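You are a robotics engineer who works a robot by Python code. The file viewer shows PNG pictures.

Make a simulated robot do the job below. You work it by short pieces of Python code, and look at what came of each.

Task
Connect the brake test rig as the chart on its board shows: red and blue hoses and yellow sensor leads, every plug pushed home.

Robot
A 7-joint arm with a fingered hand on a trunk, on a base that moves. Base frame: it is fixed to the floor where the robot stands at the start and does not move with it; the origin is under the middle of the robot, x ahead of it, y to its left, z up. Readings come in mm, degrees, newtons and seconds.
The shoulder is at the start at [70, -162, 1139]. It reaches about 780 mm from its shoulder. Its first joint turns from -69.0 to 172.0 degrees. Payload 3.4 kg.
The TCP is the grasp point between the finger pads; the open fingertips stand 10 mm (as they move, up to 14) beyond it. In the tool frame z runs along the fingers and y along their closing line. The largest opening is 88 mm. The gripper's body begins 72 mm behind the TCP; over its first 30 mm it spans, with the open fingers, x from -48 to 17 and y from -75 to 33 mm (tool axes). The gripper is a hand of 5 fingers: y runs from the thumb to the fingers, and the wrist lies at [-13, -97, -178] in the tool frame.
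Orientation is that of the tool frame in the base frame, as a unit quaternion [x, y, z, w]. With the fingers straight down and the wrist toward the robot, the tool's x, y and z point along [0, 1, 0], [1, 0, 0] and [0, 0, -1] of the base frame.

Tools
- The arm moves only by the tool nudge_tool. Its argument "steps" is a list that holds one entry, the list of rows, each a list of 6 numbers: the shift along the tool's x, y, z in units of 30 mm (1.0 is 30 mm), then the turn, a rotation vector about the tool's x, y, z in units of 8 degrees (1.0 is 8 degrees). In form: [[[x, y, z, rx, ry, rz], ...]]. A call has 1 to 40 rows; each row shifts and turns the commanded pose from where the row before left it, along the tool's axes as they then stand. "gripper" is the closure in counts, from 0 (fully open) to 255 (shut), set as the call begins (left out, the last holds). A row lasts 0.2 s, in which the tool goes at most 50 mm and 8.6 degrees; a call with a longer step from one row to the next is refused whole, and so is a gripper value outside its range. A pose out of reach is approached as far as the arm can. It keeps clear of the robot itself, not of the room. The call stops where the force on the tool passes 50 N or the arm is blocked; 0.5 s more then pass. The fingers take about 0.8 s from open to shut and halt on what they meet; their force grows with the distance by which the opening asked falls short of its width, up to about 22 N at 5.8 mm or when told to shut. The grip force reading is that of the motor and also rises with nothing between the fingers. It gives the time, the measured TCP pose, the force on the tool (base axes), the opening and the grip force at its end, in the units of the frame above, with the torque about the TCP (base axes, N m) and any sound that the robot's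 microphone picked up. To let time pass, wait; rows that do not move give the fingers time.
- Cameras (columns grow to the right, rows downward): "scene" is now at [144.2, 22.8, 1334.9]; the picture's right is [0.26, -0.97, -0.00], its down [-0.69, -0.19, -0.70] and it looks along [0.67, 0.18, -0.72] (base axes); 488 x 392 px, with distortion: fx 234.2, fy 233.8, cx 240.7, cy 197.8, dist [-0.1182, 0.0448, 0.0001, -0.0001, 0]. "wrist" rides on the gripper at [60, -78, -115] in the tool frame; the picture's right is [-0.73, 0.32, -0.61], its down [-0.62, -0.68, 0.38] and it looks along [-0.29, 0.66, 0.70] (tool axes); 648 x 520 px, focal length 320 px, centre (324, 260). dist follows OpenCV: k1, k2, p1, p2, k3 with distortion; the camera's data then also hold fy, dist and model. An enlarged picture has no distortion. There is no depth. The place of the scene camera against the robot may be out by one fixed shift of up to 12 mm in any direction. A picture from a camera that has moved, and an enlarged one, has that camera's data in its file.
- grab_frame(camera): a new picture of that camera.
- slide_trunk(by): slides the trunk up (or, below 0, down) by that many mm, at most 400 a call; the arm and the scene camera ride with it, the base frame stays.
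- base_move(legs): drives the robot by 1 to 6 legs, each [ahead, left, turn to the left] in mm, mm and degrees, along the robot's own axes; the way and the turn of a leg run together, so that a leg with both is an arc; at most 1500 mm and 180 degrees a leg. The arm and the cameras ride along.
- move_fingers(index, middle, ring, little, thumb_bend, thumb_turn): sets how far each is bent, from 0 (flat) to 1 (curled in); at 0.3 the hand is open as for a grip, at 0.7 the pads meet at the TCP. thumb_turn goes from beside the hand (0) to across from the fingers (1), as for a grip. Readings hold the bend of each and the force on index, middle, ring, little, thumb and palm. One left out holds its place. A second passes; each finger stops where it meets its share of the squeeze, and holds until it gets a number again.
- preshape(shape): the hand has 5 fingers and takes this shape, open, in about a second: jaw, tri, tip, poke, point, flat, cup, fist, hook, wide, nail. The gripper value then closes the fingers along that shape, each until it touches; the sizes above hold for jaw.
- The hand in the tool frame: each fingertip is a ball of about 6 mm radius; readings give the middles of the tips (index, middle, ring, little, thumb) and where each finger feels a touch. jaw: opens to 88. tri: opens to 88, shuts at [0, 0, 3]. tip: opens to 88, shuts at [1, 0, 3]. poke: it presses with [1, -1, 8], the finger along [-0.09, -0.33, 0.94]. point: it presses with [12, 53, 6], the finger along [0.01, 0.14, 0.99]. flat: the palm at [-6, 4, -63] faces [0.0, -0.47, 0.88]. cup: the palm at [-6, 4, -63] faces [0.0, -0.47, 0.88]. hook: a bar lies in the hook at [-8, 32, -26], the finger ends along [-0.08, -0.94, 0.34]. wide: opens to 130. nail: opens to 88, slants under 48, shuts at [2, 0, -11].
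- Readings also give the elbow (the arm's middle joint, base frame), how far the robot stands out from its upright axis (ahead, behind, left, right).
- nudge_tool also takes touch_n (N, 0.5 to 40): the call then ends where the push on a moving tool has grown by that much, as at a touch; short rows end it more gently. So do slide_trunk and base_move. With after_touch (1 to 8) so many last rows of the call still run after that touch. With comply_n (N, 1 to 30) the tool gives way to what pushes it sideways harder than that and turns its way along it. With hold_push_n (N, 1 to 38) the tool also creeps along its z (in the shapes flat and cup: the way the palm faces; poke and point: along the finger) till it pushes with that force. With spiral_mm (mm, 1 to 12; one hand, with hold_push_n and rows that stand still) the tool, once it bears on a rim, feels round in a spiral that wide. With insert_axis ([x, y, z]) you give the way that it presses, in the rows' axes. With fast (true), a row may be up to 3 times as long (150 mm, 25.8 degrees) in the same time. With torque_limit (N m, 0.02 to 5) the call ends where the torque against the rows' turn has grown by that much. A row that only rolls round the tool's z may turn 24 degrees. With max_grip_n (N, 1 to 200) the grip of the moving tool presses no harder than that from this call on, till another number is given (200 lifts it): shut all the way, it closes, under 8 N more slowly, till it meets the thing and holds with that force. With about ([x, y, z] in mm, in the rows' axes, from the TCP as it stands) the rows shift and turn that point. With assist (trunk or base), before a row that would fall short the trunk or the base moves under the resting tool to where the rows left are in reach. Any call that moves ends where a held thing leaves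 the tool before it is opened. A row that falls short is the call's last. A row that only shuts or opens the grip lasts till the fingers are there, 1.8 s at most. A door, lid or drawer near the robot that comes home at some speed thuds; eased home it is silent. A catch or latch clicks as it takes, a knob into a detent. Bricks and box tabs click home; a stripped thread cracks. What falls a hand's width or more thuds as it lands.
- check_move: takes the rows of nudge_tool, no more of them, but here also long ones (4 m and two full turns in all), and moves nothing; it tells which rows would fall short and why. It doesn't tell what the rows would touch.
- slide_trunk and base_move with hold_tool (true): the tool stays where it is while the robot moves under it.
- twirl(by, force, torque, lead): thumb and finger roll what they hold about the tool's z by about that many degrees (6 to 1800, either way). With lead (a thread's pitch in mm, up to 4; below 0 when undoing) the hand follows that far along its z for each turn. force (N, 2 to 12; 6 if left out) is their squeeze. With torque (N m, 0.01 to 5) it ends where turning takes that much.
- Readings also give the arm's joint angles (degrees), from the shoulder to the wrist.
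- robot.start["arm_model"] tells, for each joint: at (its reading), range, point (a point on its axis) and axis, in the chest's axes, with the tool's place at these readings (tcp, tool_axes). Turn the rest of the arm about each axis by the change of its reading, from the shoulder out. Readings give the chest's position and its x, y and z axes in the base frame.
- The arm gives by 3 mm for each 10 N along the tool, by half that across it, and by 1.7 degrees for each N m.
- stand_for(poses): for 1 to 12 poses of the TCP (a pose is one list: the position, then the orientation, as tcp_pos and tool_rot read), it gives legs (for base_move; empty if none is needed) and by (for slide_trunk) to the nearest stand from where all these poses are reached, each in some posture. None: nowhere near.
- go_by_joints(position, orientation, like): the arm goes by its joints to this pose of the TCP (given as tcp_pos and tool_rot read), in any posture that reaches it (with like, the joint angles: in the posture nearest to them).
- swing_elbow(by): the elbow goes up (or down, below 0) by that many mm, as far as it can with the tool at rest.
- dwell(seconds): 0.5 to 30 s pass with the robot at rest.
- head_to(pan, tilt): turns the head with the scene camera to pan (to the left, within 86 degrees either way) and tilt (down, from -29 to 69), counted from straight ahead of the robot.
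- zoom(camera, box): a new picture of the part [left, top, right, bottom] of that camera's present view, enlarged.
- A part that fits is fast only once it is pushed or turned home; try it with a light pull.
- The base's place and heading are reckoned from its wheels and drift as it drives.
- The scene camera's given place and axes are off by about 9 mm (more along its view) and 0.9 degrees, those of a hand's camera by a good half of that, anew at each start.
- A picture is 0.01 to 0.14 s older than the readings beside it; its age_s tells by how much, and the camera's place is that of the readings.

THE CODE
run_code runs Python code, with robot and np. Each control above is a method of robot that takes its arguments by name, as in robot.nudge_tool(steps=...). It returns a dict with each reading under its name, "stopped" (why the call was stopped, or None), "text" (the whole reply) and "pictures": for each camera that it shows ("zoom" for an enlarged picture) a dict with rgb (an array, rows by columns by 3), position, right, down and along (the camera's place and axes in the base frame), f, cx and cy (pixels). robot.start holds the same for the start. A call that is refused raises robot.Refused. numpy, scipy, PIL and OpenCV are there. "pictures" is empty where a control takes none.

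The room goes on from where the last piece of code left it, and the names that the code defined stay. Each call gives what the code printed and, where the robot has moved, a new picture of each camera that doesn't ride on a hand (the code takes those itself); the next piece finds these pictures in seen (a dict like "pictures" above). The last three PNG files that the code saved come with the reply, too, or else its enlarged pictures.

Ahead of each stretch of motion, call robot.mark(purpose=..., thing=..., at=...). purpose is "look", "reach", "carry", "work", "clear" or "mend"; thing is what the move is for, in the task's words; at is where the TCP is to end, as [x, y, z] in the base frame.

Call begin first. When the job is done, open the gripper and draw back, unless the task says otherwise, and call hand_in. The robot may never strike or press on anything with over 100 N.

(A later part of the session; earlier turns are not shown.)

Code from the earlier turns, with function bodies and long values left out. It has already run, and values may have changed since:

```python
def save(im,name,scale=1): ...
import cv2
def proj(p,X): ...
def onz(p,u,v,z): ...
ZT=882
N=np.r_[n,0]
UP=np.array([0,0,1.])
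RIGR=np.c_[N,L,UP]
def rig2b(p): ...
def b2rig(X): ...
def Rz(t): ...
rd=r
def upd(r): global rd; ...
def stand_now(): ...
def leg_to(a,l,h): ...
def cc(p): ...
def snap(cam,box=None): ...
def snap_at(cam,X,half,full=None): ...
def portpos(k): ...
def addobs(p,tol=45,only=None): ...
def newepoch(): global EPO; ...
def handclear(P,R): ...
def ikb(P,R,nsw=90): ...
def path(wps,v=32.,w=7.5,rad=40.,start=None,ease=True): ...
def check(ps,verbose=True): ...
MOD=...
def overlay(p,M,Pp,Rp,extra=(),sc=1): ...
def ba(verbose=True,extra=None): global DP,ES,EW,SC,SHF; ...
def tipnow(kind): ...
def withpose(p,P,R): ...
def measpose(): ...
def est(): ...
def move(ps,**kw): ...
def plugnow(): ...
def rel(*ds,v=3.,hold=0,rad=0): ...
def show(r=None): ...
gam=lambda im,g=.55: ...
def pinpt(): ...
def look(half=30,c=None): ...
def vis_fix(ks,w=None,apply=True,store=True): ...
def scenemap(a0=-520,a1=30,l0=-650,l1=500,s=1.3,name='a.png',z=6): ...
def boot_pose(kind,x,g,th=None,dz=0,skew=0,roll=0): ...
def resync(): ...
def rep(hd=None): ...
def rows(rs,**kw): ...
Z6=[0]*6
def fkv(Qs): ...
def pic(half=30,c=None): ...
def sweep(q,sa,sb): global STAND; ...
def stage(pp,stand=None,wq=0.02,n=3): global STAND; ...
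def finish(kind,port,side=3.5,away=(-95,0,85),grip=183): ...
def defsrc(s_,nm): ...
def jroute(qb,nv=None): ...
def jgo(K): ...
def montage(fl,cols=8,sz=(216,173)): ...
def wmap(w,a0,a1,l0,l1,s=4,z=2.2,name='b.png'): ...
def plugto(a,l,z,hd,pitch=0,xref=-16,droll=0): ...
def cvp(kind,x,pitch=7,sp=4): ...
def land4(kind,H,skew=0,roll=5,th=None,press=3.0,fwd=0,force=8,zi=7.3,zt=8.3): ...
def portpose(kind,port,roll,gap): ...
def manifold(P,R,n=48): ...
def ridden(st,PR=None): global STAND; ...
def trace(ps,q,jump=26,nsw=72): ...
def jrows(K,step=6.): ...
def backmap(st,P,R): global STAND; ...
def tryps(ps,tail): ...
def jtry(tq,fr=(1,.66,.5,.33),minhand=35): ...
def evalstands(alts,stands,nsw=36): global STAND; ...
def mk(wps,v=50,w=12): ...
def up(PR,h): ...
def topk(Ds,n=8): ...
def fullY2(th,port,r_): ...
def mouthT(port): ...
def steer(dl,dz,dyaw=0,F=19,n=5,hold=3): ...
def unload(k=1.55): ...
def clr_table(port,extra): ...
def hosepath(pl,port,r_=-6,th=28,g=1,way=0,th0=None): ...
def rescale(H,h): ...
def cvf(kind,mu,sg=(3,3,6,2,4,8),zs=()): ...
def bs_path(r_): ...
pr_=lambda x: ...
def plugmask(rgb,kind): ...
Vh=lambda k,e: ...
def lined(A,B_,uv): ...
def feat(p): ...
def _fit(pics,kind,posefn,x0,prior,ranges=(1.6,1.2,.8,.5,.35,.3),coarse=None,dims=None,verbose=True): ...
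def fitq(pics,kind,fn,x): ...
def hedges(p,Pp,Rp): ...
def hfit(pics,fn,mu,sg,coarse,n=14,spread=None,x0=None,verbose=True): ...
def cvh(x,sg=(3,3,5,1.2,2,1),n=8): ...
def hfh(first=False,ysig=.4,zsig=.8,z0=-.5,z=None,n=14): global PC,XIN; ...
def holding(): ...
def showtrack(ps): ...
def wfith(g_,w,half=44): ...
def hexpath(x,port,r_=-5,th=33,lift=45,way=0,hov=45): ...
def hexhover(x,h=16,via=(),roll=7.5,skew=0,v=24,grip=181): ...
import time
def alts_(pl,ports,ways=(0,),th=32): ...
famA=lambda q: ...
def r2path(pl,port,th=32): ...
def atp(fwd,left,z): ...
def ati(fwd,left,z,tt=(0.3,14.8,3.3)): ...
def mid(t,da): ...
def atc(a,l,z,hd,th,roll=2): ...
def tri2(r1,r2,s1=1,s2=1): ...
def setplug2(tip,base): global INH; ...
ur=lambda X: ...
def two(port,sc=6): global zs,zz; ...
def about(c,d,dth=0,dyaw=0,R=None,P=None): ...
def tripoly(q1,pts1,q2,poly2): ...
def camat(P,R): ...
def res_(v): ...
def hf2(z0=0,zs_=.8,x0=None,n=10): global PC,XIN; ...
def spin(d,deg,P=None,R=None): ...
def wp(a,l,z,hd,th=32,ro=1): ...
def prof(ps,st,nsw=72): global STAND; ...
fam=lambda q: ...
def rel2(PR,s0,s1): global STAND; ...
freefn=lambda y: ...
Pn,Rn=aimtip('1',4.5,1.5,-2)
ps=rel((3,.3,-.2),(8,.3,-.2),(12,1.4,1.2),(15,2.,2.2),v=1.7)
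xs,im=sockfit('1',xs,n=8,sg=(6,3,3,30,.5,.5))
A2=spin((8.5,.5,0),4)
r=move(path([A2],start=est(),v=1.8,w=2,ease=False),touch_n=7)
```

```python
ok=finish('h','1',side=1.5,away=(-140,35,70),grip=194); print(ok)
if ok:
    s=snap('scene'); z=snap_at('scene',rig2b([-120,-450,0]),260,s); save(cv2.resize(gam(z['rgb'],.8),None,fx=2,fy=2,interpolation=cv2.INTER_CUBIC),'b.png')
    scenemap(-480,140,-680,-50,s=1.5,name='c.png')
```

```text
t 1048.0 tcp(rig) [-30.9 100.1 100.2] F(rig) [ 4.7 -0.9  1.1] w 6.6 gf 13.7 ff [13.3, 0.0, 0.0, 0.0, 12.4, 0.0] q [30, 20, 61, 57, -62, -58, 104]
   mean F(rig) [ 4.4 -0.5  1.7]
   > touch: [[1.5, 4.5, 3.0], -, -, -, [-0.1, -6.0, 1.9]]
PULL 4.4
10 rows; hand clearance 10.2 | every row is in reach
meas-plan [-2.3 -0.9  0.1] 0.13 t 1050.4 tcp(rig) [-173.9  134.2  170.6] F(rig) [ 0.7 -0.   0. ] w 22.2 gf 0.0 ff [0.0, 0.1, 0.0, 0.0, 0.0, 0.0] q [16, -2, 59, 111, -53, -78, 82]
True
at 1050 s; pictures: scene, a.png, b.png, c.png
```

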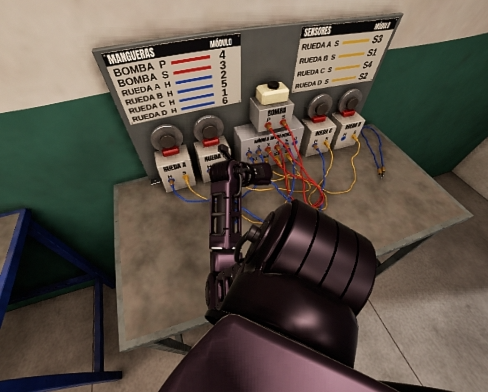

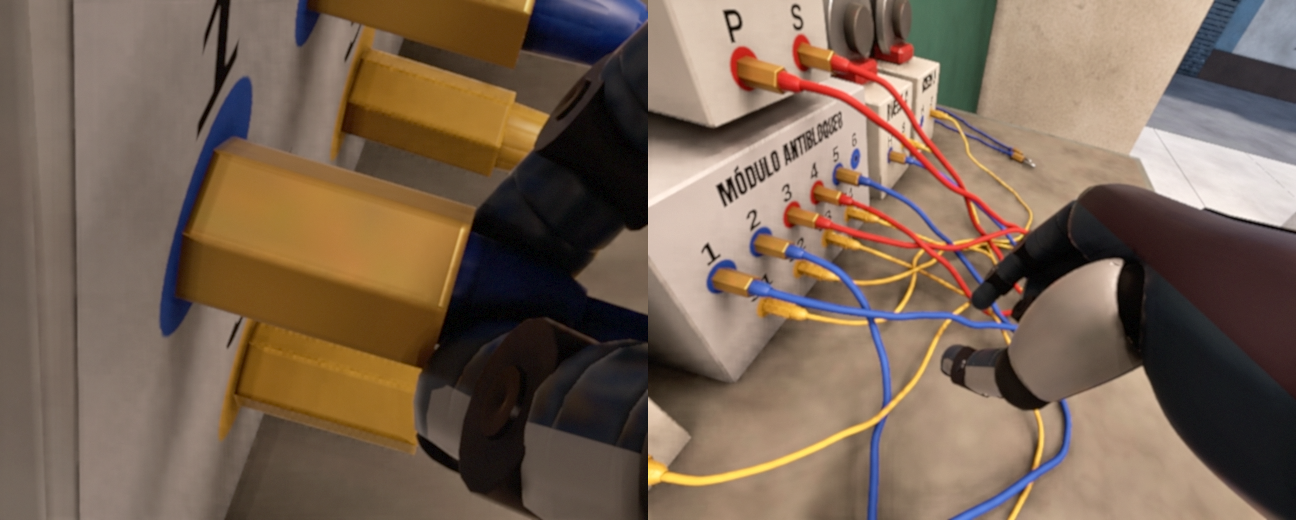

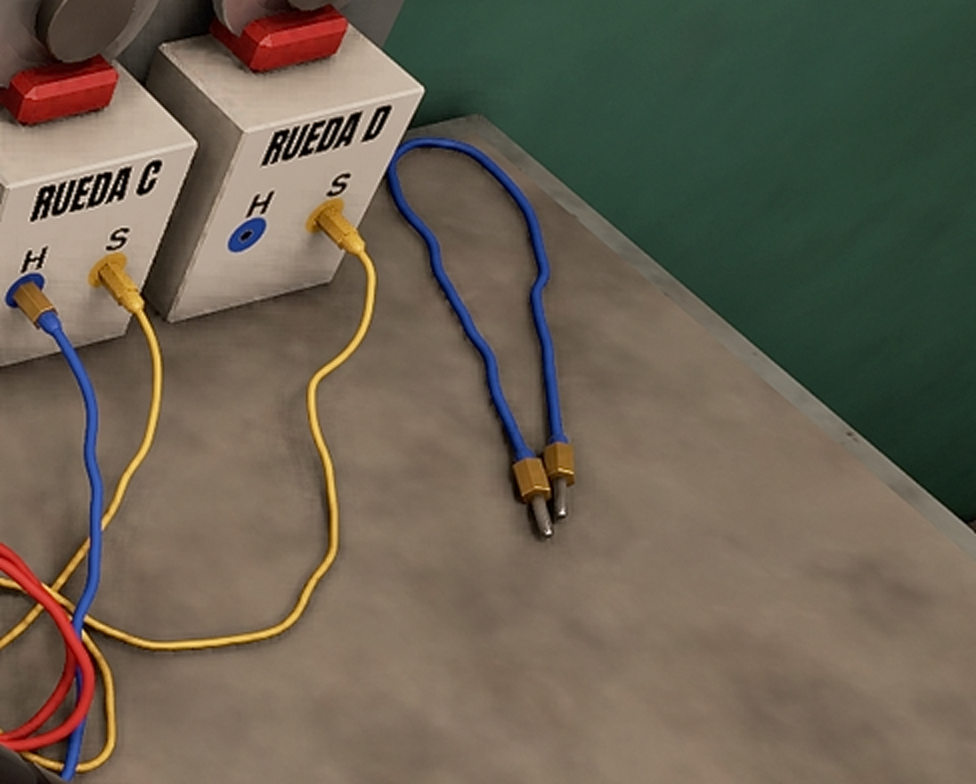

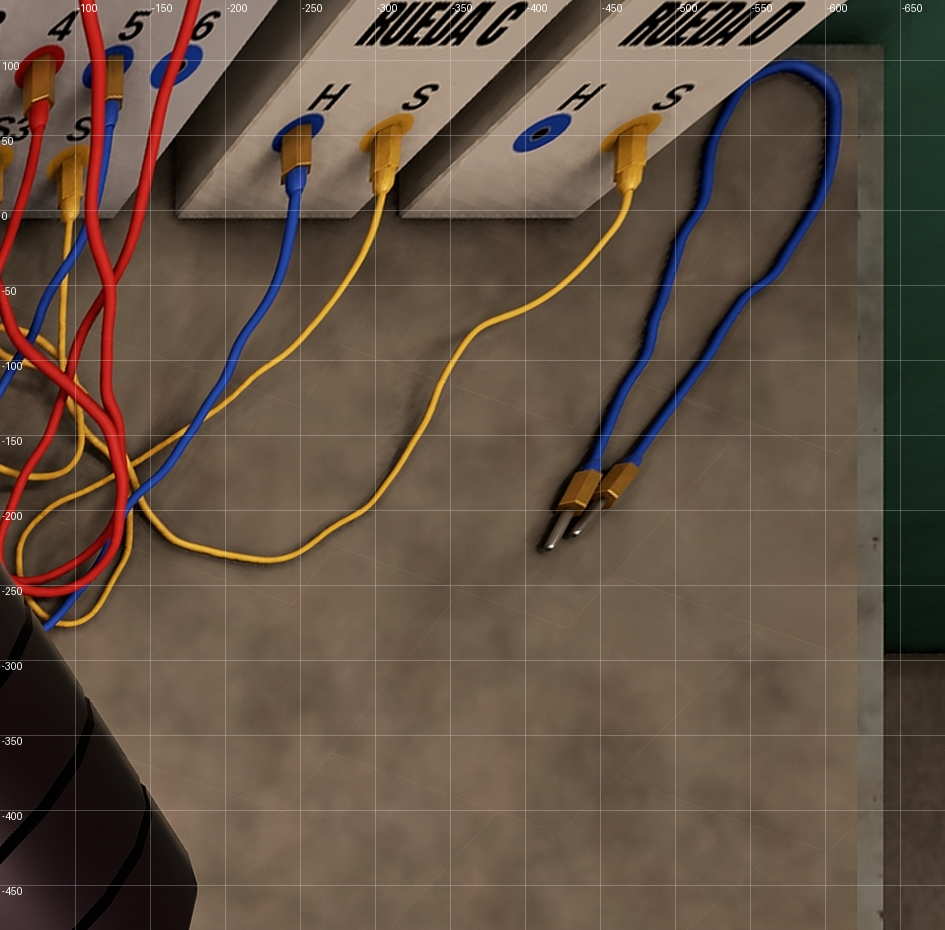

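```python
pA=mk([wp(-170,-444,60,151),wp(-170,-444,7.5,151),wp(-170,-444,25,151),wp(-185,-380,25,128),wp(-165,-317,22,105),wp(-165,-317,10,105),wp(-165,-317,30,105),wp(-225,-300,45,62),wp(-200,-335,58,15),wp(-72,-352,58,-10,26,-2),wp(-50,-352,58,-10,26,-2),wp(-28,-352,58,-5,32,-2)],v=35,w=9)
pB=mk([wp(-168,-472,60,140),wp(-168,-472,7.5,140),wp(-168,-472,30,140),wp(-270,-380,30,115),wp(-222,-245,22,62),wp(-222,-245,10,62),wp(-222,-245,40,62),wp(-200,-170,90,30,30,5),wp(-130,-112,104,2,28,10),wp(-72,-100,98,-6,26,10),wp(-28,-100,98,-4,32,10)],v=35,w=9)
t0=time.time()
stands=[(a,l,h,z) for a in (-678,-720) for l in range(-380,1,40) for h in range(0,91,15) for z in (340,380,420,460,500)]
DA=evalstands([('A',pA)],stands,nsw=48); DB=evalstands([('B',pB)],stands,nsw=48); print(time.time()-t0)
_=topk([DA],5); print(); _=topk([DB],5); print(); _=topk([DA,DB],8)
print([round(handclear(*p)) for p in pB[-6:]],[round(handclear(*p)) for p in pA[:4]])
```

```text
23.04246759414673
(-720, -380, 60, 500) [(6, 'A')]
       [-30  62   4  47 144 -65 -71] [ 58  10 109  51  50  42 -46]
(-720, -380, 75, 460) [(3, 'A')]
       [-57  50  40  48 139 -72 -69] [  53   20  108   67 -105  -42  110]
(-720, -380, 75, 420) [(2, 'A')]
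       [-61  45  55  58 128 -76 -59] [  59   19  106   75 -103  -42  102]
(-678, -380, 90, 460) [(1, 'A')]
       [-64  29  59  50 129 -78 -70] [ 40  25 114  79 -82 -47  95]
(-720, -340, 60, 340) [(1, 'A')]
       [ 154   72  107   72 -131  -76 -107] [ 87   8 115  85  44  27 -73]

(-720, -380, 75, 420) [(-1, 'B')]
       [-58  38  64  60 119 -75 -52] [  78   19  114   39 -141  -60  143]
(-720, -380, 75, 460) [(-2, 'B')]
       [-57  42  51  50 130 -71 -62] [  70   24  115   24 -141  -64  151]
(-720, -340, 60, 340) [(-2, 'B')]
       [ 162   72   95   73 -123  -75 -107] [ 93   2 121  50  24  59 -39]
(-678, -180, 45, 380) [(-3, 'B')]
       [  -6   92  -85   44 -146  -84  -99] [ -68  148   17   85   91  -64 -162]
(-720, -380, 90, 380) [(-4, 'B')]
       [-67  28  79  50 121 -84 -55] [  82   31  110   56 -133  -55  128]

(-720, -380, 75, 420) [(2, 'A'), (-1, 'B')]
       [-61  45  55  58 128 -76 -59] [  59   19  106   75 -103  -42  102]
       [-58  38  64  60 119 -75 -52] [  78   19  114   39 -141  -60  143]
(-720, -380, 75, 460) [(3, 'A'), (-2, 'B')]
       [-57  50  40  48 139 -72 -69] [  53   20  108   67 -105  -42  110]
       [-57  42  51  50 130 -71 -62] [  70   24  115   24 -141  -64  151]
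(-720, -340, 60, 340) [(1, 'A'), (-2, 'B')]
       [ 154   72  107   72 -131  -76 -107] [ 87   8 115  85  44  27 -73]
       [ 162   72   95   73 -123  -75 -107] [ 93   2 121  50  24  59 -39]
(-678, -380, 75, 500) [(0, 'A'), (-4, 'B')]
       [-54  41  41  55 130 -69 -69] [ 46  12 106  71 -96 -43 111]
       [ -49   75  -59   55 -114  -73 -115] [  74   44 -133   40   91  -71 -173]
(-720, -380, 60, 340) [(-2, 'A'), (-4, 'B')]
       [ 154   69  113   78 -132  -69 -106] [ 88   5 117  81  34  32 -62]
       [ 149   68  107   80 -118  -72 -109] [ 91   9 136  28   6  71 -28]
(-720, -340, 75, 340) [(-4, 'A'), (-4, 'B')]
       [  60  116 -140   62 -157  -74  -95] [ -43  120  -38   88   90  -48 -167]
       [  65  121 -144   62 -156  -71  -90] [ -66  123   21   64   92  -78 -176]
(-720, -380, 75, 340) [(-2, 'A'), (-4, 'B')]
       [  50  115 -130   70 -153  -68  -95] [ -44  118  -28   85   88  -58 -169]
       [-64  35  78  72 115 -82 -39] [  89   15  111   51 -144  -60  135]
(-720, -380, 90, 380) [(-4, 'A'), (-4, 'B')]
       [-70  34  70  49 129 -85 -62] [ 58  37 115  80 -97 -41  88]
       [-67  28  79  50 121 -84 -55] [  82   31  110   56 -133  -55  128]
[96, 100, 71, 32, 15, 13] [63, 29, 25, 28]
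at 1050 s; pictures: none, as the robot has not moved
```

```python
s=snap('scene'); z=snap('scene',[330,100,488,392]); save(cv2.resize(gam(s['rgb'],.7),None,fx=2,fy=2,interpolation=cv2.INTER_CUBIC),'a.png')
for uv in [(452,160),(470,175),(487,190),(487,390),(400,390),(487,300)]: print(uv,b2rig(onz(cc(s),*uv,0)).round())
print(rd['stands out'],ZT)
```

```text
(452, 160) [  245. -2302.  -880.]
(470, 175) [   22. -2290.  -880.]
(487, 190) [ -173. -2265.  -880.]
(487, 390) [-1169.  -871.  -880.]
(400, 390) [-1036.  -432.  -880.]
(487, 300) [ -861. -1327.  -880.]
[349.0, 261.0, 261.0, 564.0] 880.2950898600802
at 1050 s; pictures: a.png
```

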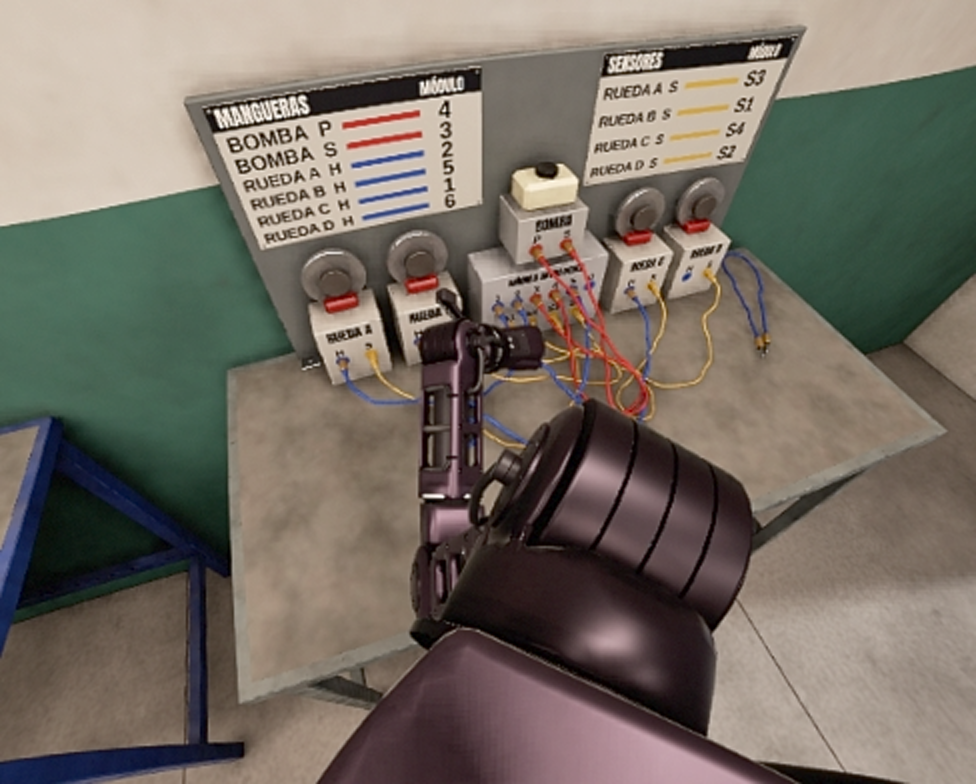

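```python
z=snap('scene',[360,215,488,318]); save(cv2.resize(gam(z['rgb'],.6),None,fx=2,fy=2,interpolation=cv2.INTER_CUBIC),'a.png')
z2=snap('scene',[110,300,230,392]); save(cv2.resize(gam(z2['rgb'],.6),None,fx=2,fy=2,interpolation=cv2.INTER_CUBIC),'b.png')
print(b2rig(np.array(s['position'])), b2rig(onz(cc(s),472,216,ZT)).round())
stands=[(a,l,h,z) for a in (-678,-720,-760,-800) for l in range(-700,-339,40) for h in range(45,121,15) for z in (340,380,420,460,500)]
t0=time.time(); DA=evalstands([('A',pA)],stands,nsw=48); DB=evalstands([('B',pB)],stands,nsw=48); print(time.time()-t0)
_=topk([DA],4); print(); _=topk([DB],4); print(); _=topk([DA,DB],6)
```

```text
[-618.917  334.265  691.905] [-500. -638.    0.]
39.87523150444031
(-678, -580, 105, 500) [(15, 'A')]
       [-50  22  68  60 110 -66 -51] [  35   43  121   34 -113  -61  142]
(-720, -540, 90, 460) [(14, 'A')]
       [-51  36  58  62 115 -67 -47] [  56   37  121   40 -135  -55  140]
(-678, -620, 105, 460) [(14, 'A')]
       [-52  22  69  72 106 -64 -38] [  49   46  128   36 -133  -61  144]
(-720, -580, 90, 420) [(13, 'A')]
       [-53  38  61  73 111 -65 -35] [  64   36  117   39 -139  -60  140]

(-720, -420, 90, 420) [(1, 'B')]
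       [-63  28  71  54 122 -76 -55] [  74   37  119   32 -143  -63  145]
(-760, -340, 60, 340) [(1, 'B')]
       [ 160   78  101   58 -128  -77  -96] [ 86  19 138  15   4  75 -31]
(-720, -420, 90, 380) [(-1, 'B')]
       [-66  26  77  61 120 -78 -48] [  82   35  116   41 -144  -61  140]
(-720, -460, 90, 340) [(-1, 'B')]
       [-63  24  86  74 111 -80 -33] [  84   41  119   20 -153  -76  147]

(-720, -420, 90, 420) [(1, 'A'), (1, 'B')]
       [-63  34  66  51 124 -80 -60] [ 51  33 113  71 -99 -46 102]
       [-63  28  71  54 122 -76 -55] [  74   37  119   32 -143  -63  145]
(-760, -340, 60, 340) [(4, 'A'), (1, 'B')]
       [ 160   78  112   56 -143  -77  -94] [ 80  13 107  72  51  38 -74]
       [ 160   78  101   58 -128  -77  -96] [ 86  19 138  15   4  75 -31]
(-720, -420, 90, 380) [(-1, 'A'), (-1, 'B')]
       [-66  32  74  59 122 -82 -53] [  62   35  113   77 -106  -42   97]
       [-66  26  77  61 120 -78 -48] [  82   35  116   41 -144  -61  140]
(-720, -380, 75, 420) [(2, 'A'), (-1, 'B')]
       [-61  45  55  58 128 -76 -59] [  59   19  106   75 -103  -42  102]
       [-58  38  64  60 119 -75 -52] [  78   19  114   39 -141  -60  143]
(-678, -500, 105, 380) [(1, 'A'), (-2, 'B')]
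       [-66  14  82  73 115 -78 -43] [  53   40  116   79 -102  -50  100]
       [-61   8  91  76 107 -79 -36] [  79   50  122   30 -149  -69  148]
(-720, -420, 75, 340) [(0, 'A'), (-2, 'B')]
       [ 157   73   88   77 -115  -81 -114] [ 77  17 106  82  60  40 -78]
       [ 164   74   76   79 -107  -82 -113] [ 91  22 131  32  11  69 -30]
at 1050 s; pictures: a.png, b.png
```

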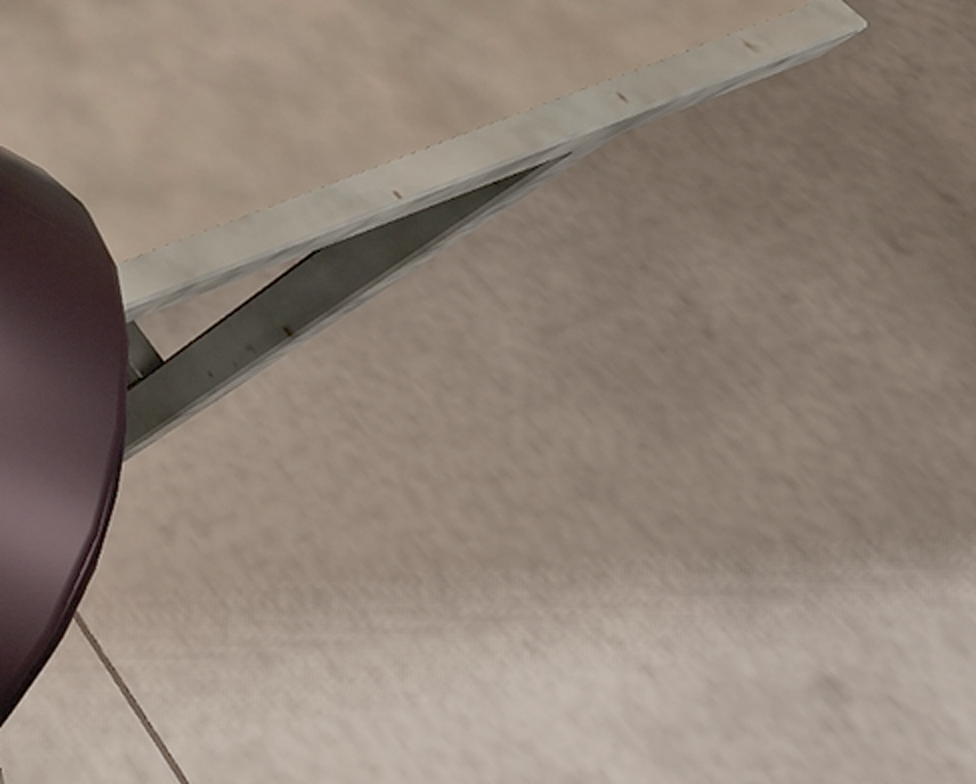

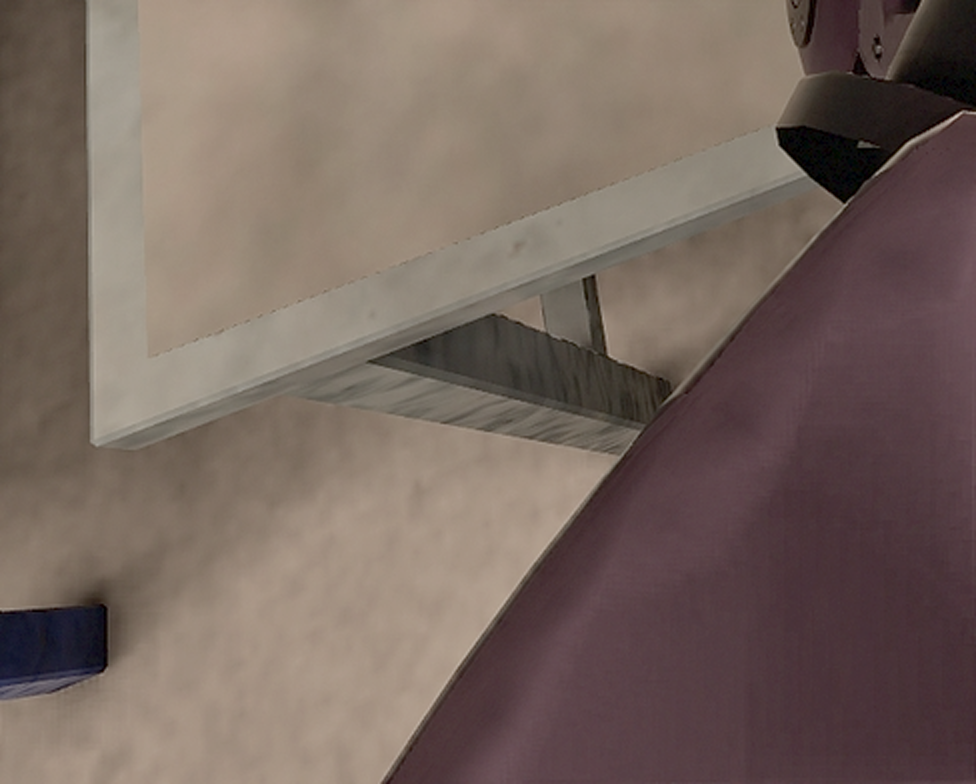

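```python
stands=[(a,l,h,z) for a in (-678,-700,-720) for l in (-380,-350,-320,-280,-240) for h in range(30,91,10) for z in (380,420,460,500)]
pB2=mk([wp(-222,-245,30,62),wp(-222,-245,10,62),wp(-222,-245,40,62),wp(-200,-170,90,30,30,5),wp(-130,-112,104,2,28,10),wp(-72,-100,98,-6,26,10),wp(-28,-100,98,-4,32,10)],v=35,w=9)
RES={}
for t_ in (12,22):
    pA=mk([wp(-170,-444,60,151,t_),wp(-170,-444,7.5,151,t_),wp(-170,-444,25,151,t_),wp(-185,-380,25,128,t_),wp(-165,-317,22,105,t_),wp(-165,-317,10,105),wp(-165,-317,30,105),wp(-225,-300,45,62),wp(-200,-335,58,15),wp(-72,-352,58,-10,26,-2),wp(-50,-352,58,-10,26,-2),wp(-28,-352,58,-5,32,-2)],v=35,w=9)
    pB1=mk([wp(-168,-472,60,140,t_),wp(-168,-472,7.5,140,t_),wp(-168,-472,30,140,t_),wp(-270,-380,30,115,t_),wp(-222,-245,22,62,t_),wp(-222,-245,10,62)],v=35,w=9)
    DA=evalstands([('A',pA)],stands,nsw=48); DB=evalstands([('B',pB1)],stands,nsw=48); print('theta',t_); _=topk([DA,DB],5); RES[t_]=(DA,DB,pA,pB1)
D6=evalstands([('6',pB2)],stands,nsw=48); print('port 6'); _=topk([D6],4); print('all'); _=topk([RES[12][0],RES[12][1],D6],4)
```

```text
theta 12
(-720, -380, 90, 500) [(11, 'A'), (12, 'B')]
       [-55  24  71  57 104 -66 -72] [ 30  33 114  55 -89 -48 114]
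       [-51  19  81  57  95 -67 -65] [-37   4  40 103 -16 -47 111]
(-720, -350, 80, 500) [(10, 'A'), (14, 'B')]
       [-51  29  67  60 100 -68 -70] [ 40  27 111  59 -95 -43 111]
       [-50  25  72  60  97 -65 -64] [-37   8  33 105 -17 -47 110]
(-720, -240, 60, 500) [(9, 'A'), (17, 'B')]
       [-50  52  37  48 128 -64 -86] [ 39  15  93  63 -81 -44 102]
       [-48  46  47  46 118 -64 -78] [-34   8  31 105  -5 -38  87]
(-720, -380, 80, 500) [(8, 'A'), (12, 'B')]
       [-51  29  62  66 101 -63 -65] [  43   26  110   57 -101  -44  117]
       [-47  23  72  67  91 -65 -58] [-32   8  31 104 -19 -51 110]
(-720, -350, 90, 500) [(10, 'A'), (8, 'B')]
       [-54  25  74  49 104 -71 -78] [ 27  33 116  57 -84 -47 109]
       [-54  22  79  48 102 -68 -73] [-42   3  42 103 -14 -44 112]
theta 22
(-720, -380, 80, 500) [(9, 'A'), (13, 'B')]
       [-53  38  53  50 119 -68 -71] [  43   26  110   57 -101  -44  117]
       [-51  32  64  52 110 -68 -64] [-32   8  31 104 -19 -51 110]
(-700, -350, 80, 500) [(7, 'A'), (12, 'B')]
       [-56  35  53  51 122 -69 -75] [ 38  21 107  67 -86 -45 107]
       [-54  29  63  51 114 -69 -68] [-38   6  31 107 -20 -48 113]
(-720, -350, 70, 500) [(6, 'A'), (15, 'B')]
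       [-50  46  42  52 123 -66 -71] [  46   18  104   59 -101  -43  116]
       [-48  39  53  53 113 -66 -64] [-28   7  27 105 -18 -48 101]
(-720, -380, 70, 500) [(6, 'A'), (17, 'B')]
       [-48  44  43  59 117 -63 -65] [ 52  18 109  55  65  42 -56]
       [-46  37  54  61 107 -64 -57] [-24   7  25 104 -21 -51 102]
(-720, -380, 90, 460) [(6, 'A'), (6, 'B')]
       [-60  30  67  50 117 -75 -70] [ 36  32 113  65 -86 -49 103]
       [-57  25  77  50 109 -75 -63] [-39   2  44 112 -11 -54 105]
port 6
(-720, -380, 90, 460) [(19, '6')]
       [ 38  -4 126 117  11 -61 -13] [  70   36  122   40 -139  -54  141]
(-720, -380, 90, 500) [(18, '6')]
       [ 34  -5 126 108  15 -54 -13] [  55   40  112   21 -122  -62  149]
(-720, -350, 90, 500) [(16, '6')]
       [ 30  -5 127 108  18 -57 -13] [  60   36  119   39 -127  -52  139]
(-720, -350, 90, 460) [(16, '6')]
       [ 33  -3 128 117  15 -65 -12] [  68   33  116   50 -126  -50  131]
all
(-720, -380, 90, 500) [(11, 'A'), (12, 'B'), (18, '6')]
       [-55  24  71  57 104 -66 -72] [ 30  33 114  55 -89 -48 114]
       [-51  19  81  57  95 -67 -65] [-37   4  40 103 -16 -47 111]
       [ 34  -5 126 108  15 -54 -13] [  55   40  112   21 -122  -62  149]
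(-720, -350, 80, 500) [(10, 'A'), (14, 'B'), (11, '6')]
       [-51  29  67  60 100 -68 -70] [ 40  27 111  59 -95 -43 111]
       [-50  25  72  60  97 -65 -64] [-37   8  33 105 -17 -47 110]
       [ 43  -5 131 109  18 -58 -30] [  64   27  115   33 -132  -56  145]
(-720, -350, 90, 500) [(10, 'A'), (8, 'B'), (16, '6')]
       [-54  25  74  49 104 -71 -78] [ 27  33 116  57 -84 -47 109]
       [-54  22  79  48 102 -68 -73] [-42   3  42 103 -14 -44 112]
       [ 30  -5 127 108  18 -57 -13] [  60   36  119   39 -127  -52  139]
(-720, -320, 80, 500) [(8, 'A'), (13, 'B'), (12, '6')]
       [-53  31  65  52 107 -69 -77] [ 33  26 108  61 -83 -46 107]
       [-53  28  70  52 105 -66 -72] [-41   7  35 105 -15 -43 111]
       [ 34  -7 126 109  20 -60 -22] [  65   24  115   45 -128  -49  137]
at 1050 s; pictures: none, as the robot has not moved
```

```python
SB=(-720,-355,83,stand_now()[3]); t_=14
pA=mk([wp(-170,-444,110,151,t_),wp(-170,-444,7.5,151,t_),wp(-170,-444,25,151,t_),wp(-185,-380,25,128,t_),wp(-165,-317,22,105,t_),wp(-165,-317,10,105),wp(-165,-317,30,105),wp(-225,-300,45,62),wp(-200,-335,58,15),wp(-72,-352,58,-10,26,-2),wp(-50,-352,58,-10,26,-2),wp(-28,-352,58,-5,32,-2)],v=35,w=9)
cands=stage(pA,SB)
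sn=tuple(stand_now()); Ht=rel2(pA[0],SB,sn); print(b2rig(Ht[0]))
ps=path([wp(-270,70,170,40,24),Ht],start=est(),v=32,w=7.5); showtrack(ps); check(ps)
print(leg_to(*SB[:3]))
```

```text
[-58  27  71  65 104 -71 -65] margin 8
    arm first {'hand': -6, 'elbow': 127, 'body': 27, 'dev': 148, 'len': 450, 'sink': 114} sweep (104, -720)
    base first sweep (131, -720) {'hand': -6, 'elbow': 125, 'body': 27, 'dev': 148, 'len': 450, 'sink': 114}
[-68  31  59  65 -57  60 110] margin -3
    arm first {'hand': 77, 'elbow': 127, 'body': 27, 'dev': 113, 'len': 393, 'sink': 14} sweep (104, -720)
    base first sweep (131, -720) {'hand': 44, 'elbow': 125, 'body': 27, 'dev': 113, 'len': 393, 'sink': 14}
[-58  27  71  65 -76  71 115] margin -3
    arm first {'hand': 76, 'elbow': 127, 'body': 27, 'dev': 123, 'len': 407, 'sink': 9} sweep (104, -720)
    base first sweep (131, -720) {'hand': 48, 'elbow': 125, 'body': 27, 'dev': 123, 'len': 407, 'sink': 9}
[-355.612  -73.618  112.145]
margin 2 [[27, -8, 73, 114, -52, -65, 66], [-35, 8, 66, 127, 21, -73, 61], [-47, 11, 78, 99, 73, -61, -11], [-55, 26, 75, 66, 100, -74, -64]]
19 rows; hand clearance 113.6 | every row is in reach
[-618.9, -320.7, 37.0]
at 1050 s; pictures: scene
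```

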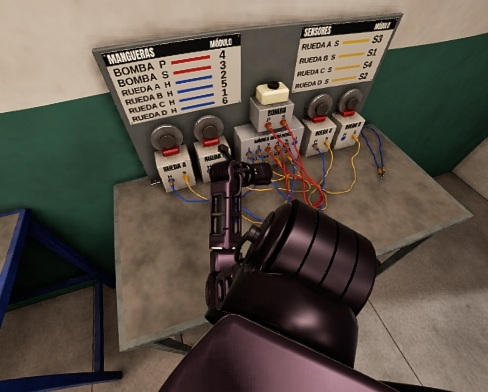

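```python
robot.mark(purpose='reach',thing='left plug of the last blue hose',at=pA[0][0].tolist())
r=move(ps,gripper=205)
sw=sweep(np.array(rd['joint angles']),stand_now(),SB); print(sw)
if not r.get('stopped') and sw[0]>50:
    upd(robot.base_move(legs=[leg_to(*SB[:3])])); resync(); show(); print(np.round(stand_now(),1))
    w=withpose(snap('wrist'),*est()); save(gam(w['rgb'],.75),'a.png')
    s=snap('scene'); print({k:proj(cc(s),portpos(k))[0].round() for k in ('6','DH')})
```

```text
meas-plan [-0.6  1.  -0.4] 0.43 t 1055.2 tcp(rig) [-356.5  -72.7  111.7] F(rig) [ 0.4  0.8 -0.5] w 16.8 gf 0.1 ff [0.0, 0.0, 0.0, 0.0, 0.0, 0.0] q [-55, 24, 74, 68, 99, -73, -63]
(109, -720)
t 1059.0 tcp(rig) [-161.3 -443.9  110.6] F(rig) [0.7 0.7 0.3] w 16.8 gf 0.1 ff [0.0, 0.0, 0.0, 0.0, 0.0, 0.0] q [-55, 24, 74, 69, 99, -73, -63]
[-710.7 -358.7   83.4  505.8]
{'6': array([248., 157.]), 'DH': array([313., 179.])}
at 1059 s; pictures: scene, a.png
```

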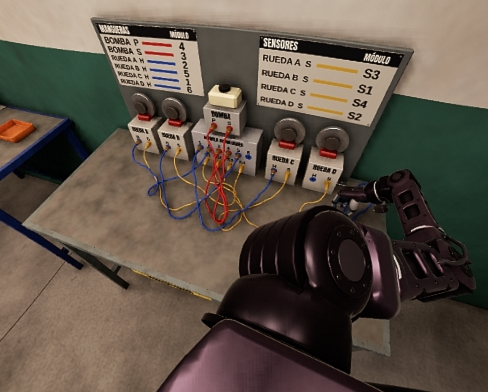

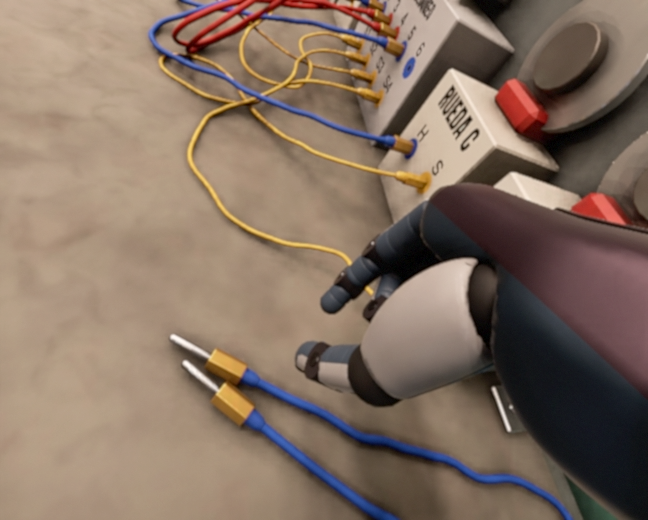

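```python
newepoch(); full=snap('scene')
for k in ('6','DH'): print(addobs(snap_at('scene',portpos(k),70,full),only=[k]))
w=withpose(snap('wrist'),*measpose()); print(addobs(withpose(snap_at('wrist',portpos('6'),50,w),*measpose()),only=['6']))
ba(); resync(); print(np.round(stand_now(),1),b2rig(est()[0]))
w=withpose(snap('wrist'),*est())
ga=pinguess(w,(171,337),(209,358)); gb=pinguess(w,(184,363),(218,391)); print(np.round(ga,1),np.round(gb,1))
xa,ia=wfith(ga,w); xb,ib=wfith(gb,w); save(np.hstack([ia,ib]),'a.png')
wmap(w,-330,0,-560,-100,s=2.3,name='b.png')
z=snap_at('scene',rig2b([-150,-220,40]),260,full); save(cv2.resize(gam(z['rgb'],.8),None,fx=2,fy=2,interpolation=cv2.INTER_CUBIC),'c.png')
```

```text
[('6', np.float64(0.1), np.float64(-0.9))]
[('DH', np.float64(0.0), np.float64(-0.5))]
[('6', np.float64(4.1), np.float64(1.0))]
rig [718.597 214.776 880.483  15.926] +- [1.084 1.477 0.771 0.243] sc 0.0016 cost 56.0 797
 ES [ -6.985   2.923 -23.865  -0.688  -0.049   0.332   0.   ] [ 2.024 -1.027  1.964] 
 EW [-2.501 -0.712  7.054 -0.019 -0.143 -0.117  0.001] +- [0.285 0.302 0.45  0.048 0.044 0.035 0.001]
[-713.  -361.4   83.6  505.6] [-163.512 -445.499  110.858]
[-188.6 -436.7  151. ] [-183.1 -459.6  140.9]
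   75.5 [-189.1 -435.7  152.3   -0.2   -0.1    0.1]
   25.3 [-190.5 -438.   153.2   -0.6   -0.    -0.2]
   89.3 [-184.  -458.9  141.6    0.2    0.3   -0.9]
at 1059 s; pictures: a.png, b.png, c.png
```

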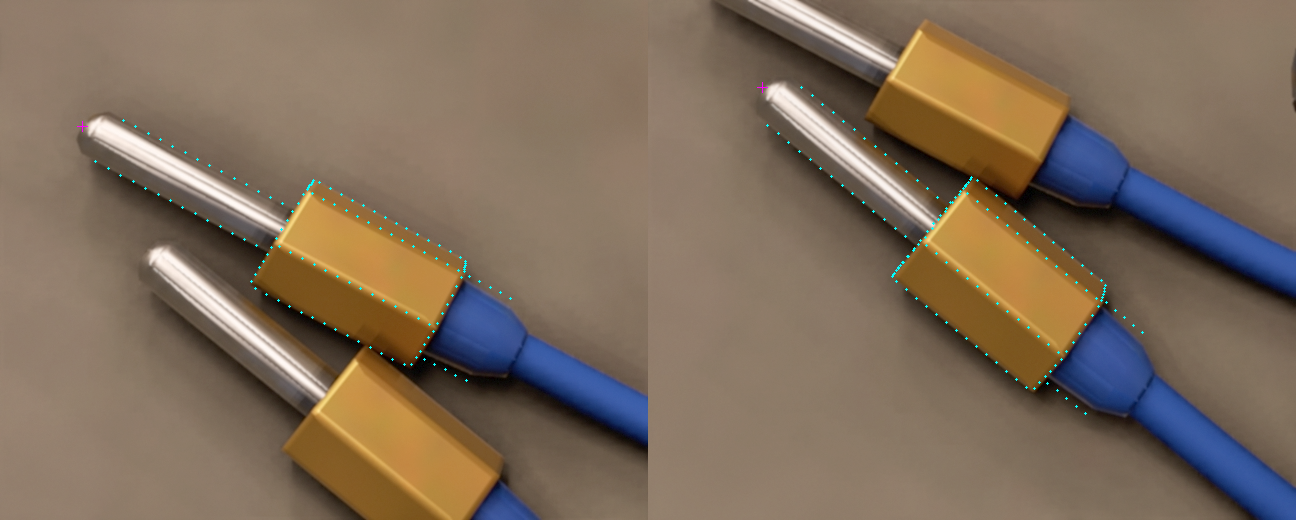

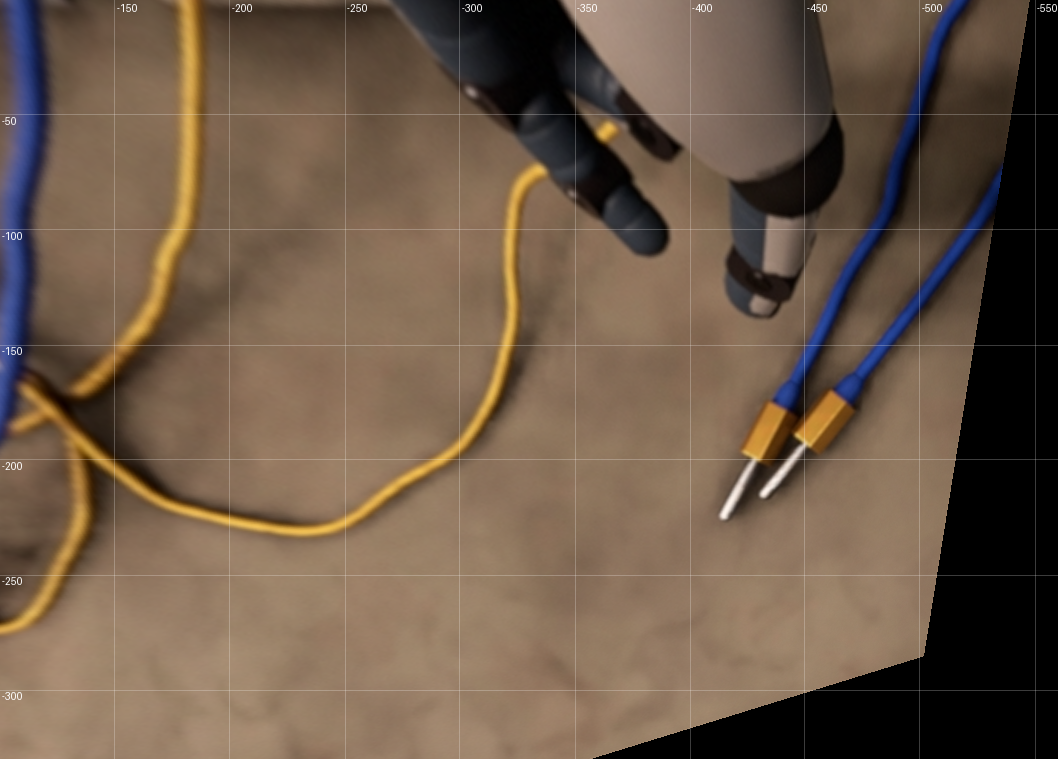

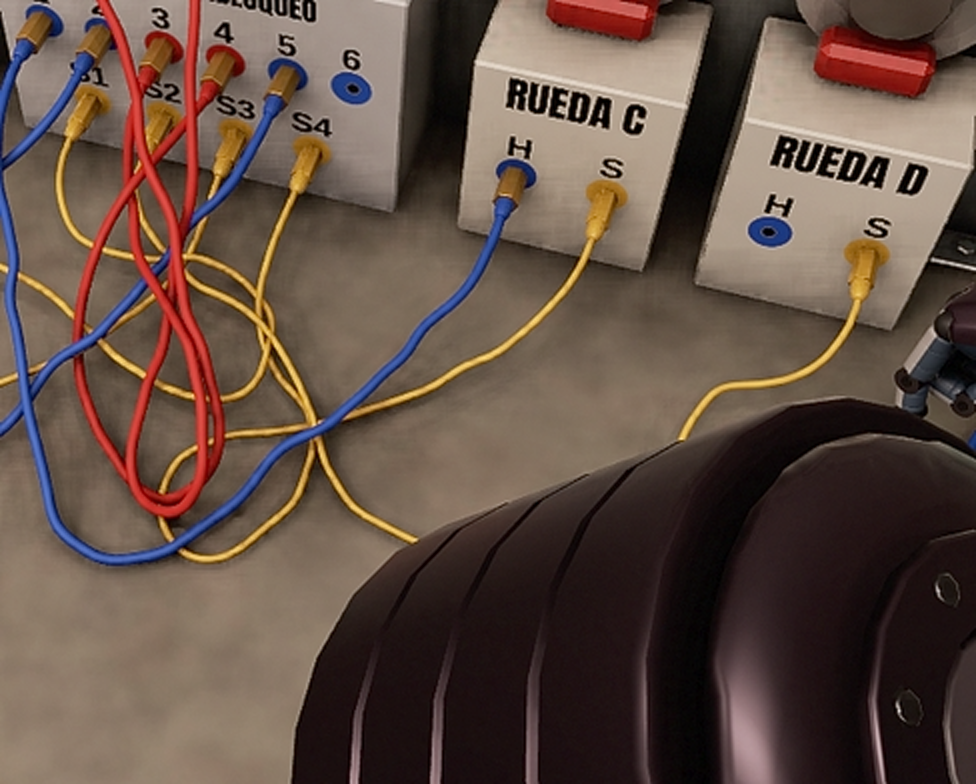

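```python
TH,BACK=14,47; xa[3]=-.4
Pn,Rn=boot_pose('h',xa,1,dz=15,roll=1.5)
robot.mark(purpose='reach',thing='left plug of the last blue hose',at=(Pn-UP*15).tolist())
ps=path([(Pn+UP*30,Rn),(Pn,Rn)],start=est(),v=22,rad=20); showtrack(ps)
if check(ps+[(Pn-UP*16,Rn)]):
    move(ps,gripper=211); print(rd['fingertips'][0],rd['fingertips'][4]); H=cvh(xa,sg=(3,3,5,.8,2,1))
```

```text
margin 9 [[-57, 27, 70, 65, 105, -70, -66], [-55, 32, 64, 52, 110, -68, -75], [-52, 39, 48, 35, 127, -65, -88], [-48, 42, 42, 27, 131, -67, -93]]
8 rows; hand clearance 9.8 | would fall short: row 8 (row 8: the arm is stretched; short by 7.0 mm and 0.0 degrees; the last pose is in reach with the trunk moved by -100.0 mm; with assist the robot looks for a place from which the rows are in reach)
at 1059 s; pictures: scene
```

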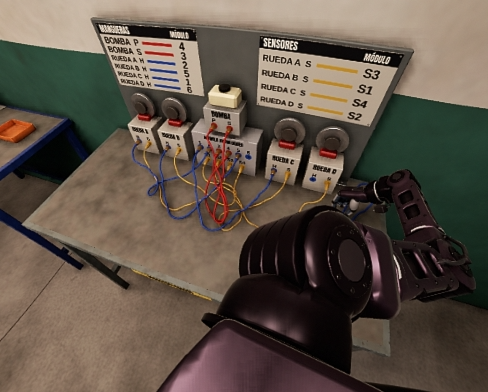

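```python
sn=tuple(stand_now())
for t_ in (2,8,14):
    for dz in (0,-25,-45):
        TH=t_; P1=boot_pose('h',xa,1,dz=-1,roll=1.5)
        pp=mk([up(P1,40),P1,wp(-160,-451,7.5,152,t_),wp(-160,-451,22,152,t_),wp(-180,-380,22,128,t_),wp(-177,-325,15,110,t_),wp(-183,-308,10,110)],v=30,w=8)
        st=sn[:3]+(sn[3]+dz,); m=evalfam([(0,pp)],[st],fam)[st]; STAND=st; Q,mm=ikb(*P1); STAND=None
        ok=np.array([fam(q) for q in Q]) if len(Q) else []
        print(t_,dz,round(m[0]),Q[ok][mm[ok].argmax()].round() if len(Q) and ok.any() else None)
```

```text
2 0 17 [-45.  28.  65.  47.  99. -59. -86.]
2 -25 15 [-47.  26.  69.  56.  95. -61. -80.]
2 -45 14 [-48.  24.  72.  61.  92. -63. -76.]
8 0 15 [-46.  36.  52.  34. 119. -61. -92.]
8 -25 12 [-48.  31.  64.  45. 105. -64. -83.]
8 -45 10 [-50.  29.  68.  52. 101. -66. -78.]
14 0 -99 None
14 -25 11 [-51.  43.  39.  28. 137. -66. -93.]
14 -45 9 [-53.  37.  55.  39. 120. -67. -84.]
at 1059 s; pictures: none, as the robot has not moved
```

```python
TH=8
upd(robot.slide_trunk(by=-25.)); resync(); show()
Pn,Rn=boot_pose('h',xa,1,dz=15,roll=1.5)
ps=path([(Pn+UP*25,Rn),(Pn,Rn)],start=est(),v=20,rad=20); showtrack(ps)
if check(ps+[(Pn-UP*17,Rn)]):
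    move(ps,gripper=211); print(rd['fingertips'][0],rd['fingertips'][4]); H=cvh(xa,sg=(3,3,5,.8,2,1))
    w=snap('wrist'); save(pic(45,pinpt()-UP*12),'b.png')
```

```text
t 1060.0 tcp(rig) [-165.2 -443.    85.5] F(rig) [0.  0.1 0.8] w 16.8 gf 0.0 ff [0.1, 0.0, 0.0, 0.0, 0.0, 0.0] q [-55, 24, 74, 68, 99, -73, -63]
margin 9 [[-55, 25, 74, 66, 100, -72, -65], [-53, 28, 70, 59, 101, -67, -73], [-52, 30, 66, 53, 104, -65, -78], [-51, 30, 65, 51, 104, -64, -79]]
7 rows; hand clearance 8.9 | every row is in reach
meas-plan [-0.7 -0.4 -1.6] 0.27 t 1061.5 tcp(rig) [-147.3 -457.6   22.8] F(rig) [-0.4 -0.1  1.3] w 15.4 gf 0.0 ff [0.0, 0.0, 0.0, 0.0, 0.0, 0.1] q [-47, 28, 72, 52, 96, -68, -78]
[-0.3, 12.9, 2.9] [-0.3, -15.2, 1.5]
   77.2 [-190.  -436.3  152.4   -0.1   -0.5   -0.3]
boot - pinch (along,left,up) [  1.29   0.09 -14.74] yaw 0.1
at 1062 s; pictures: scene, a.png, b.png
```

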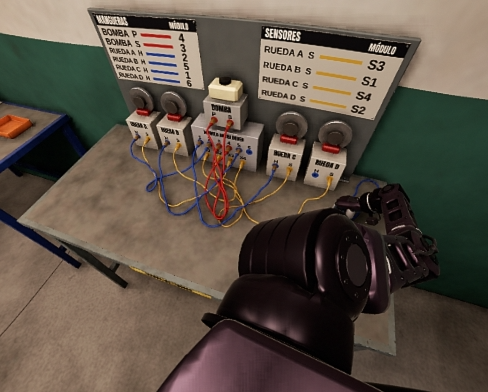

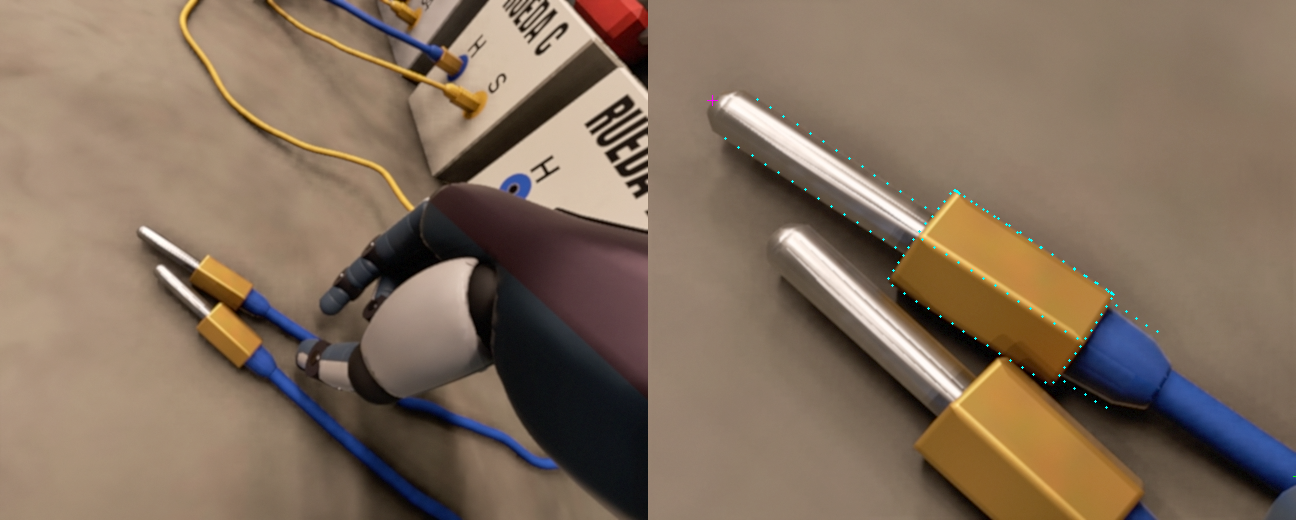

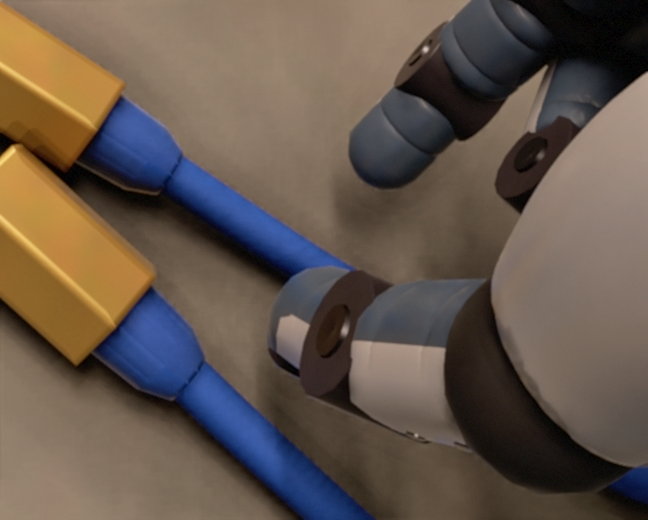

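```python
P,R=est(); hv=RIGR@Rz(np.radians(H['hd']))[:,0]; lv=np.cross(UP,hv); ft=np.array(rd['fingertips']); pc=(ft[0]+ft[4])/2
Pn=H['B']-R@pc-lv*1.8; Pn=Pn-UP*(min(b2rig(Pn+R@ft[0])[2]-6.6,b2rig(Pn+R@ft[4])[2]-7.6)+.3)
ps=path([(Pn+UP*8,R),(Pn+UP*2,R),(Pn+UP*1.5+hv*11+lv*.8,R)],start=(P,R),v=6,rad=3,ease=False)+[(Pn+hv*11.5+lv*1.2-UP*.5,R)]+[(Pn+hv*11.5+lv*1.2-UP*2.6,R)]*3
if check(ps):
    move(ps,max_grip_n=10); rep(H['hd']); a_=pic(45,pinpt()+hv*12)
    rows([Z6]*4,gripper=255,max_grip_n=12); rep(H['hd']); save(np.hstack([a_,pic(45,pinpt()+hv*12)]),'a.png')
```

```text
8 rows; hand clearance 8.2 | every row is in reach
meas-plan [1.1 1.2 2.6] 0.2 t 1063.2 tcp(rig) [-156.6 -449.7    9.3] F(rig) [1.2 0.4 2.7] w 15.5 gf 0.0 ff [3.4, 0.0, 0.1, 0.0, 0.0, 0.0] q [-46, 26, 70, 53, 95, -67, -78]
   mean F(rig) [0.6 0.2 3.3]
   > touch: [[0.4, 14.6, 10.3], -, -, -, -]
  tip 0 [-0.3 12.9  2.9] z 6.6 touch(along,left,up) [ 1.7 -1.6 -7.3] f 3.4
  tip 4 [  0.2 -14.4   2.3] z 7.819999999999999 touch(along,left,up) None f 0.0
t 1065.2 tcp(rig) [-156.1 -449.8    9.9] F(rig) [-1.5  1.4  6.3] w 0.0 gf 12.2 ff [0.0, 0.0, 0.0, 0.0, 0.1, 0.0] q [-46, 26, 70, 54, 95, -67, -78]
   mean F(rig) [0.4 0.6 5.2]
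  tip 0 [1.3 6.8 3.9] z 7.41 touch(along,left,up) None f 0.0
  tip 4 [ 0.4 -6.4  3.6] z 7.85 touch(along,left,up) None f 0.1
at 1065 s; pictures: scene, a.png
```

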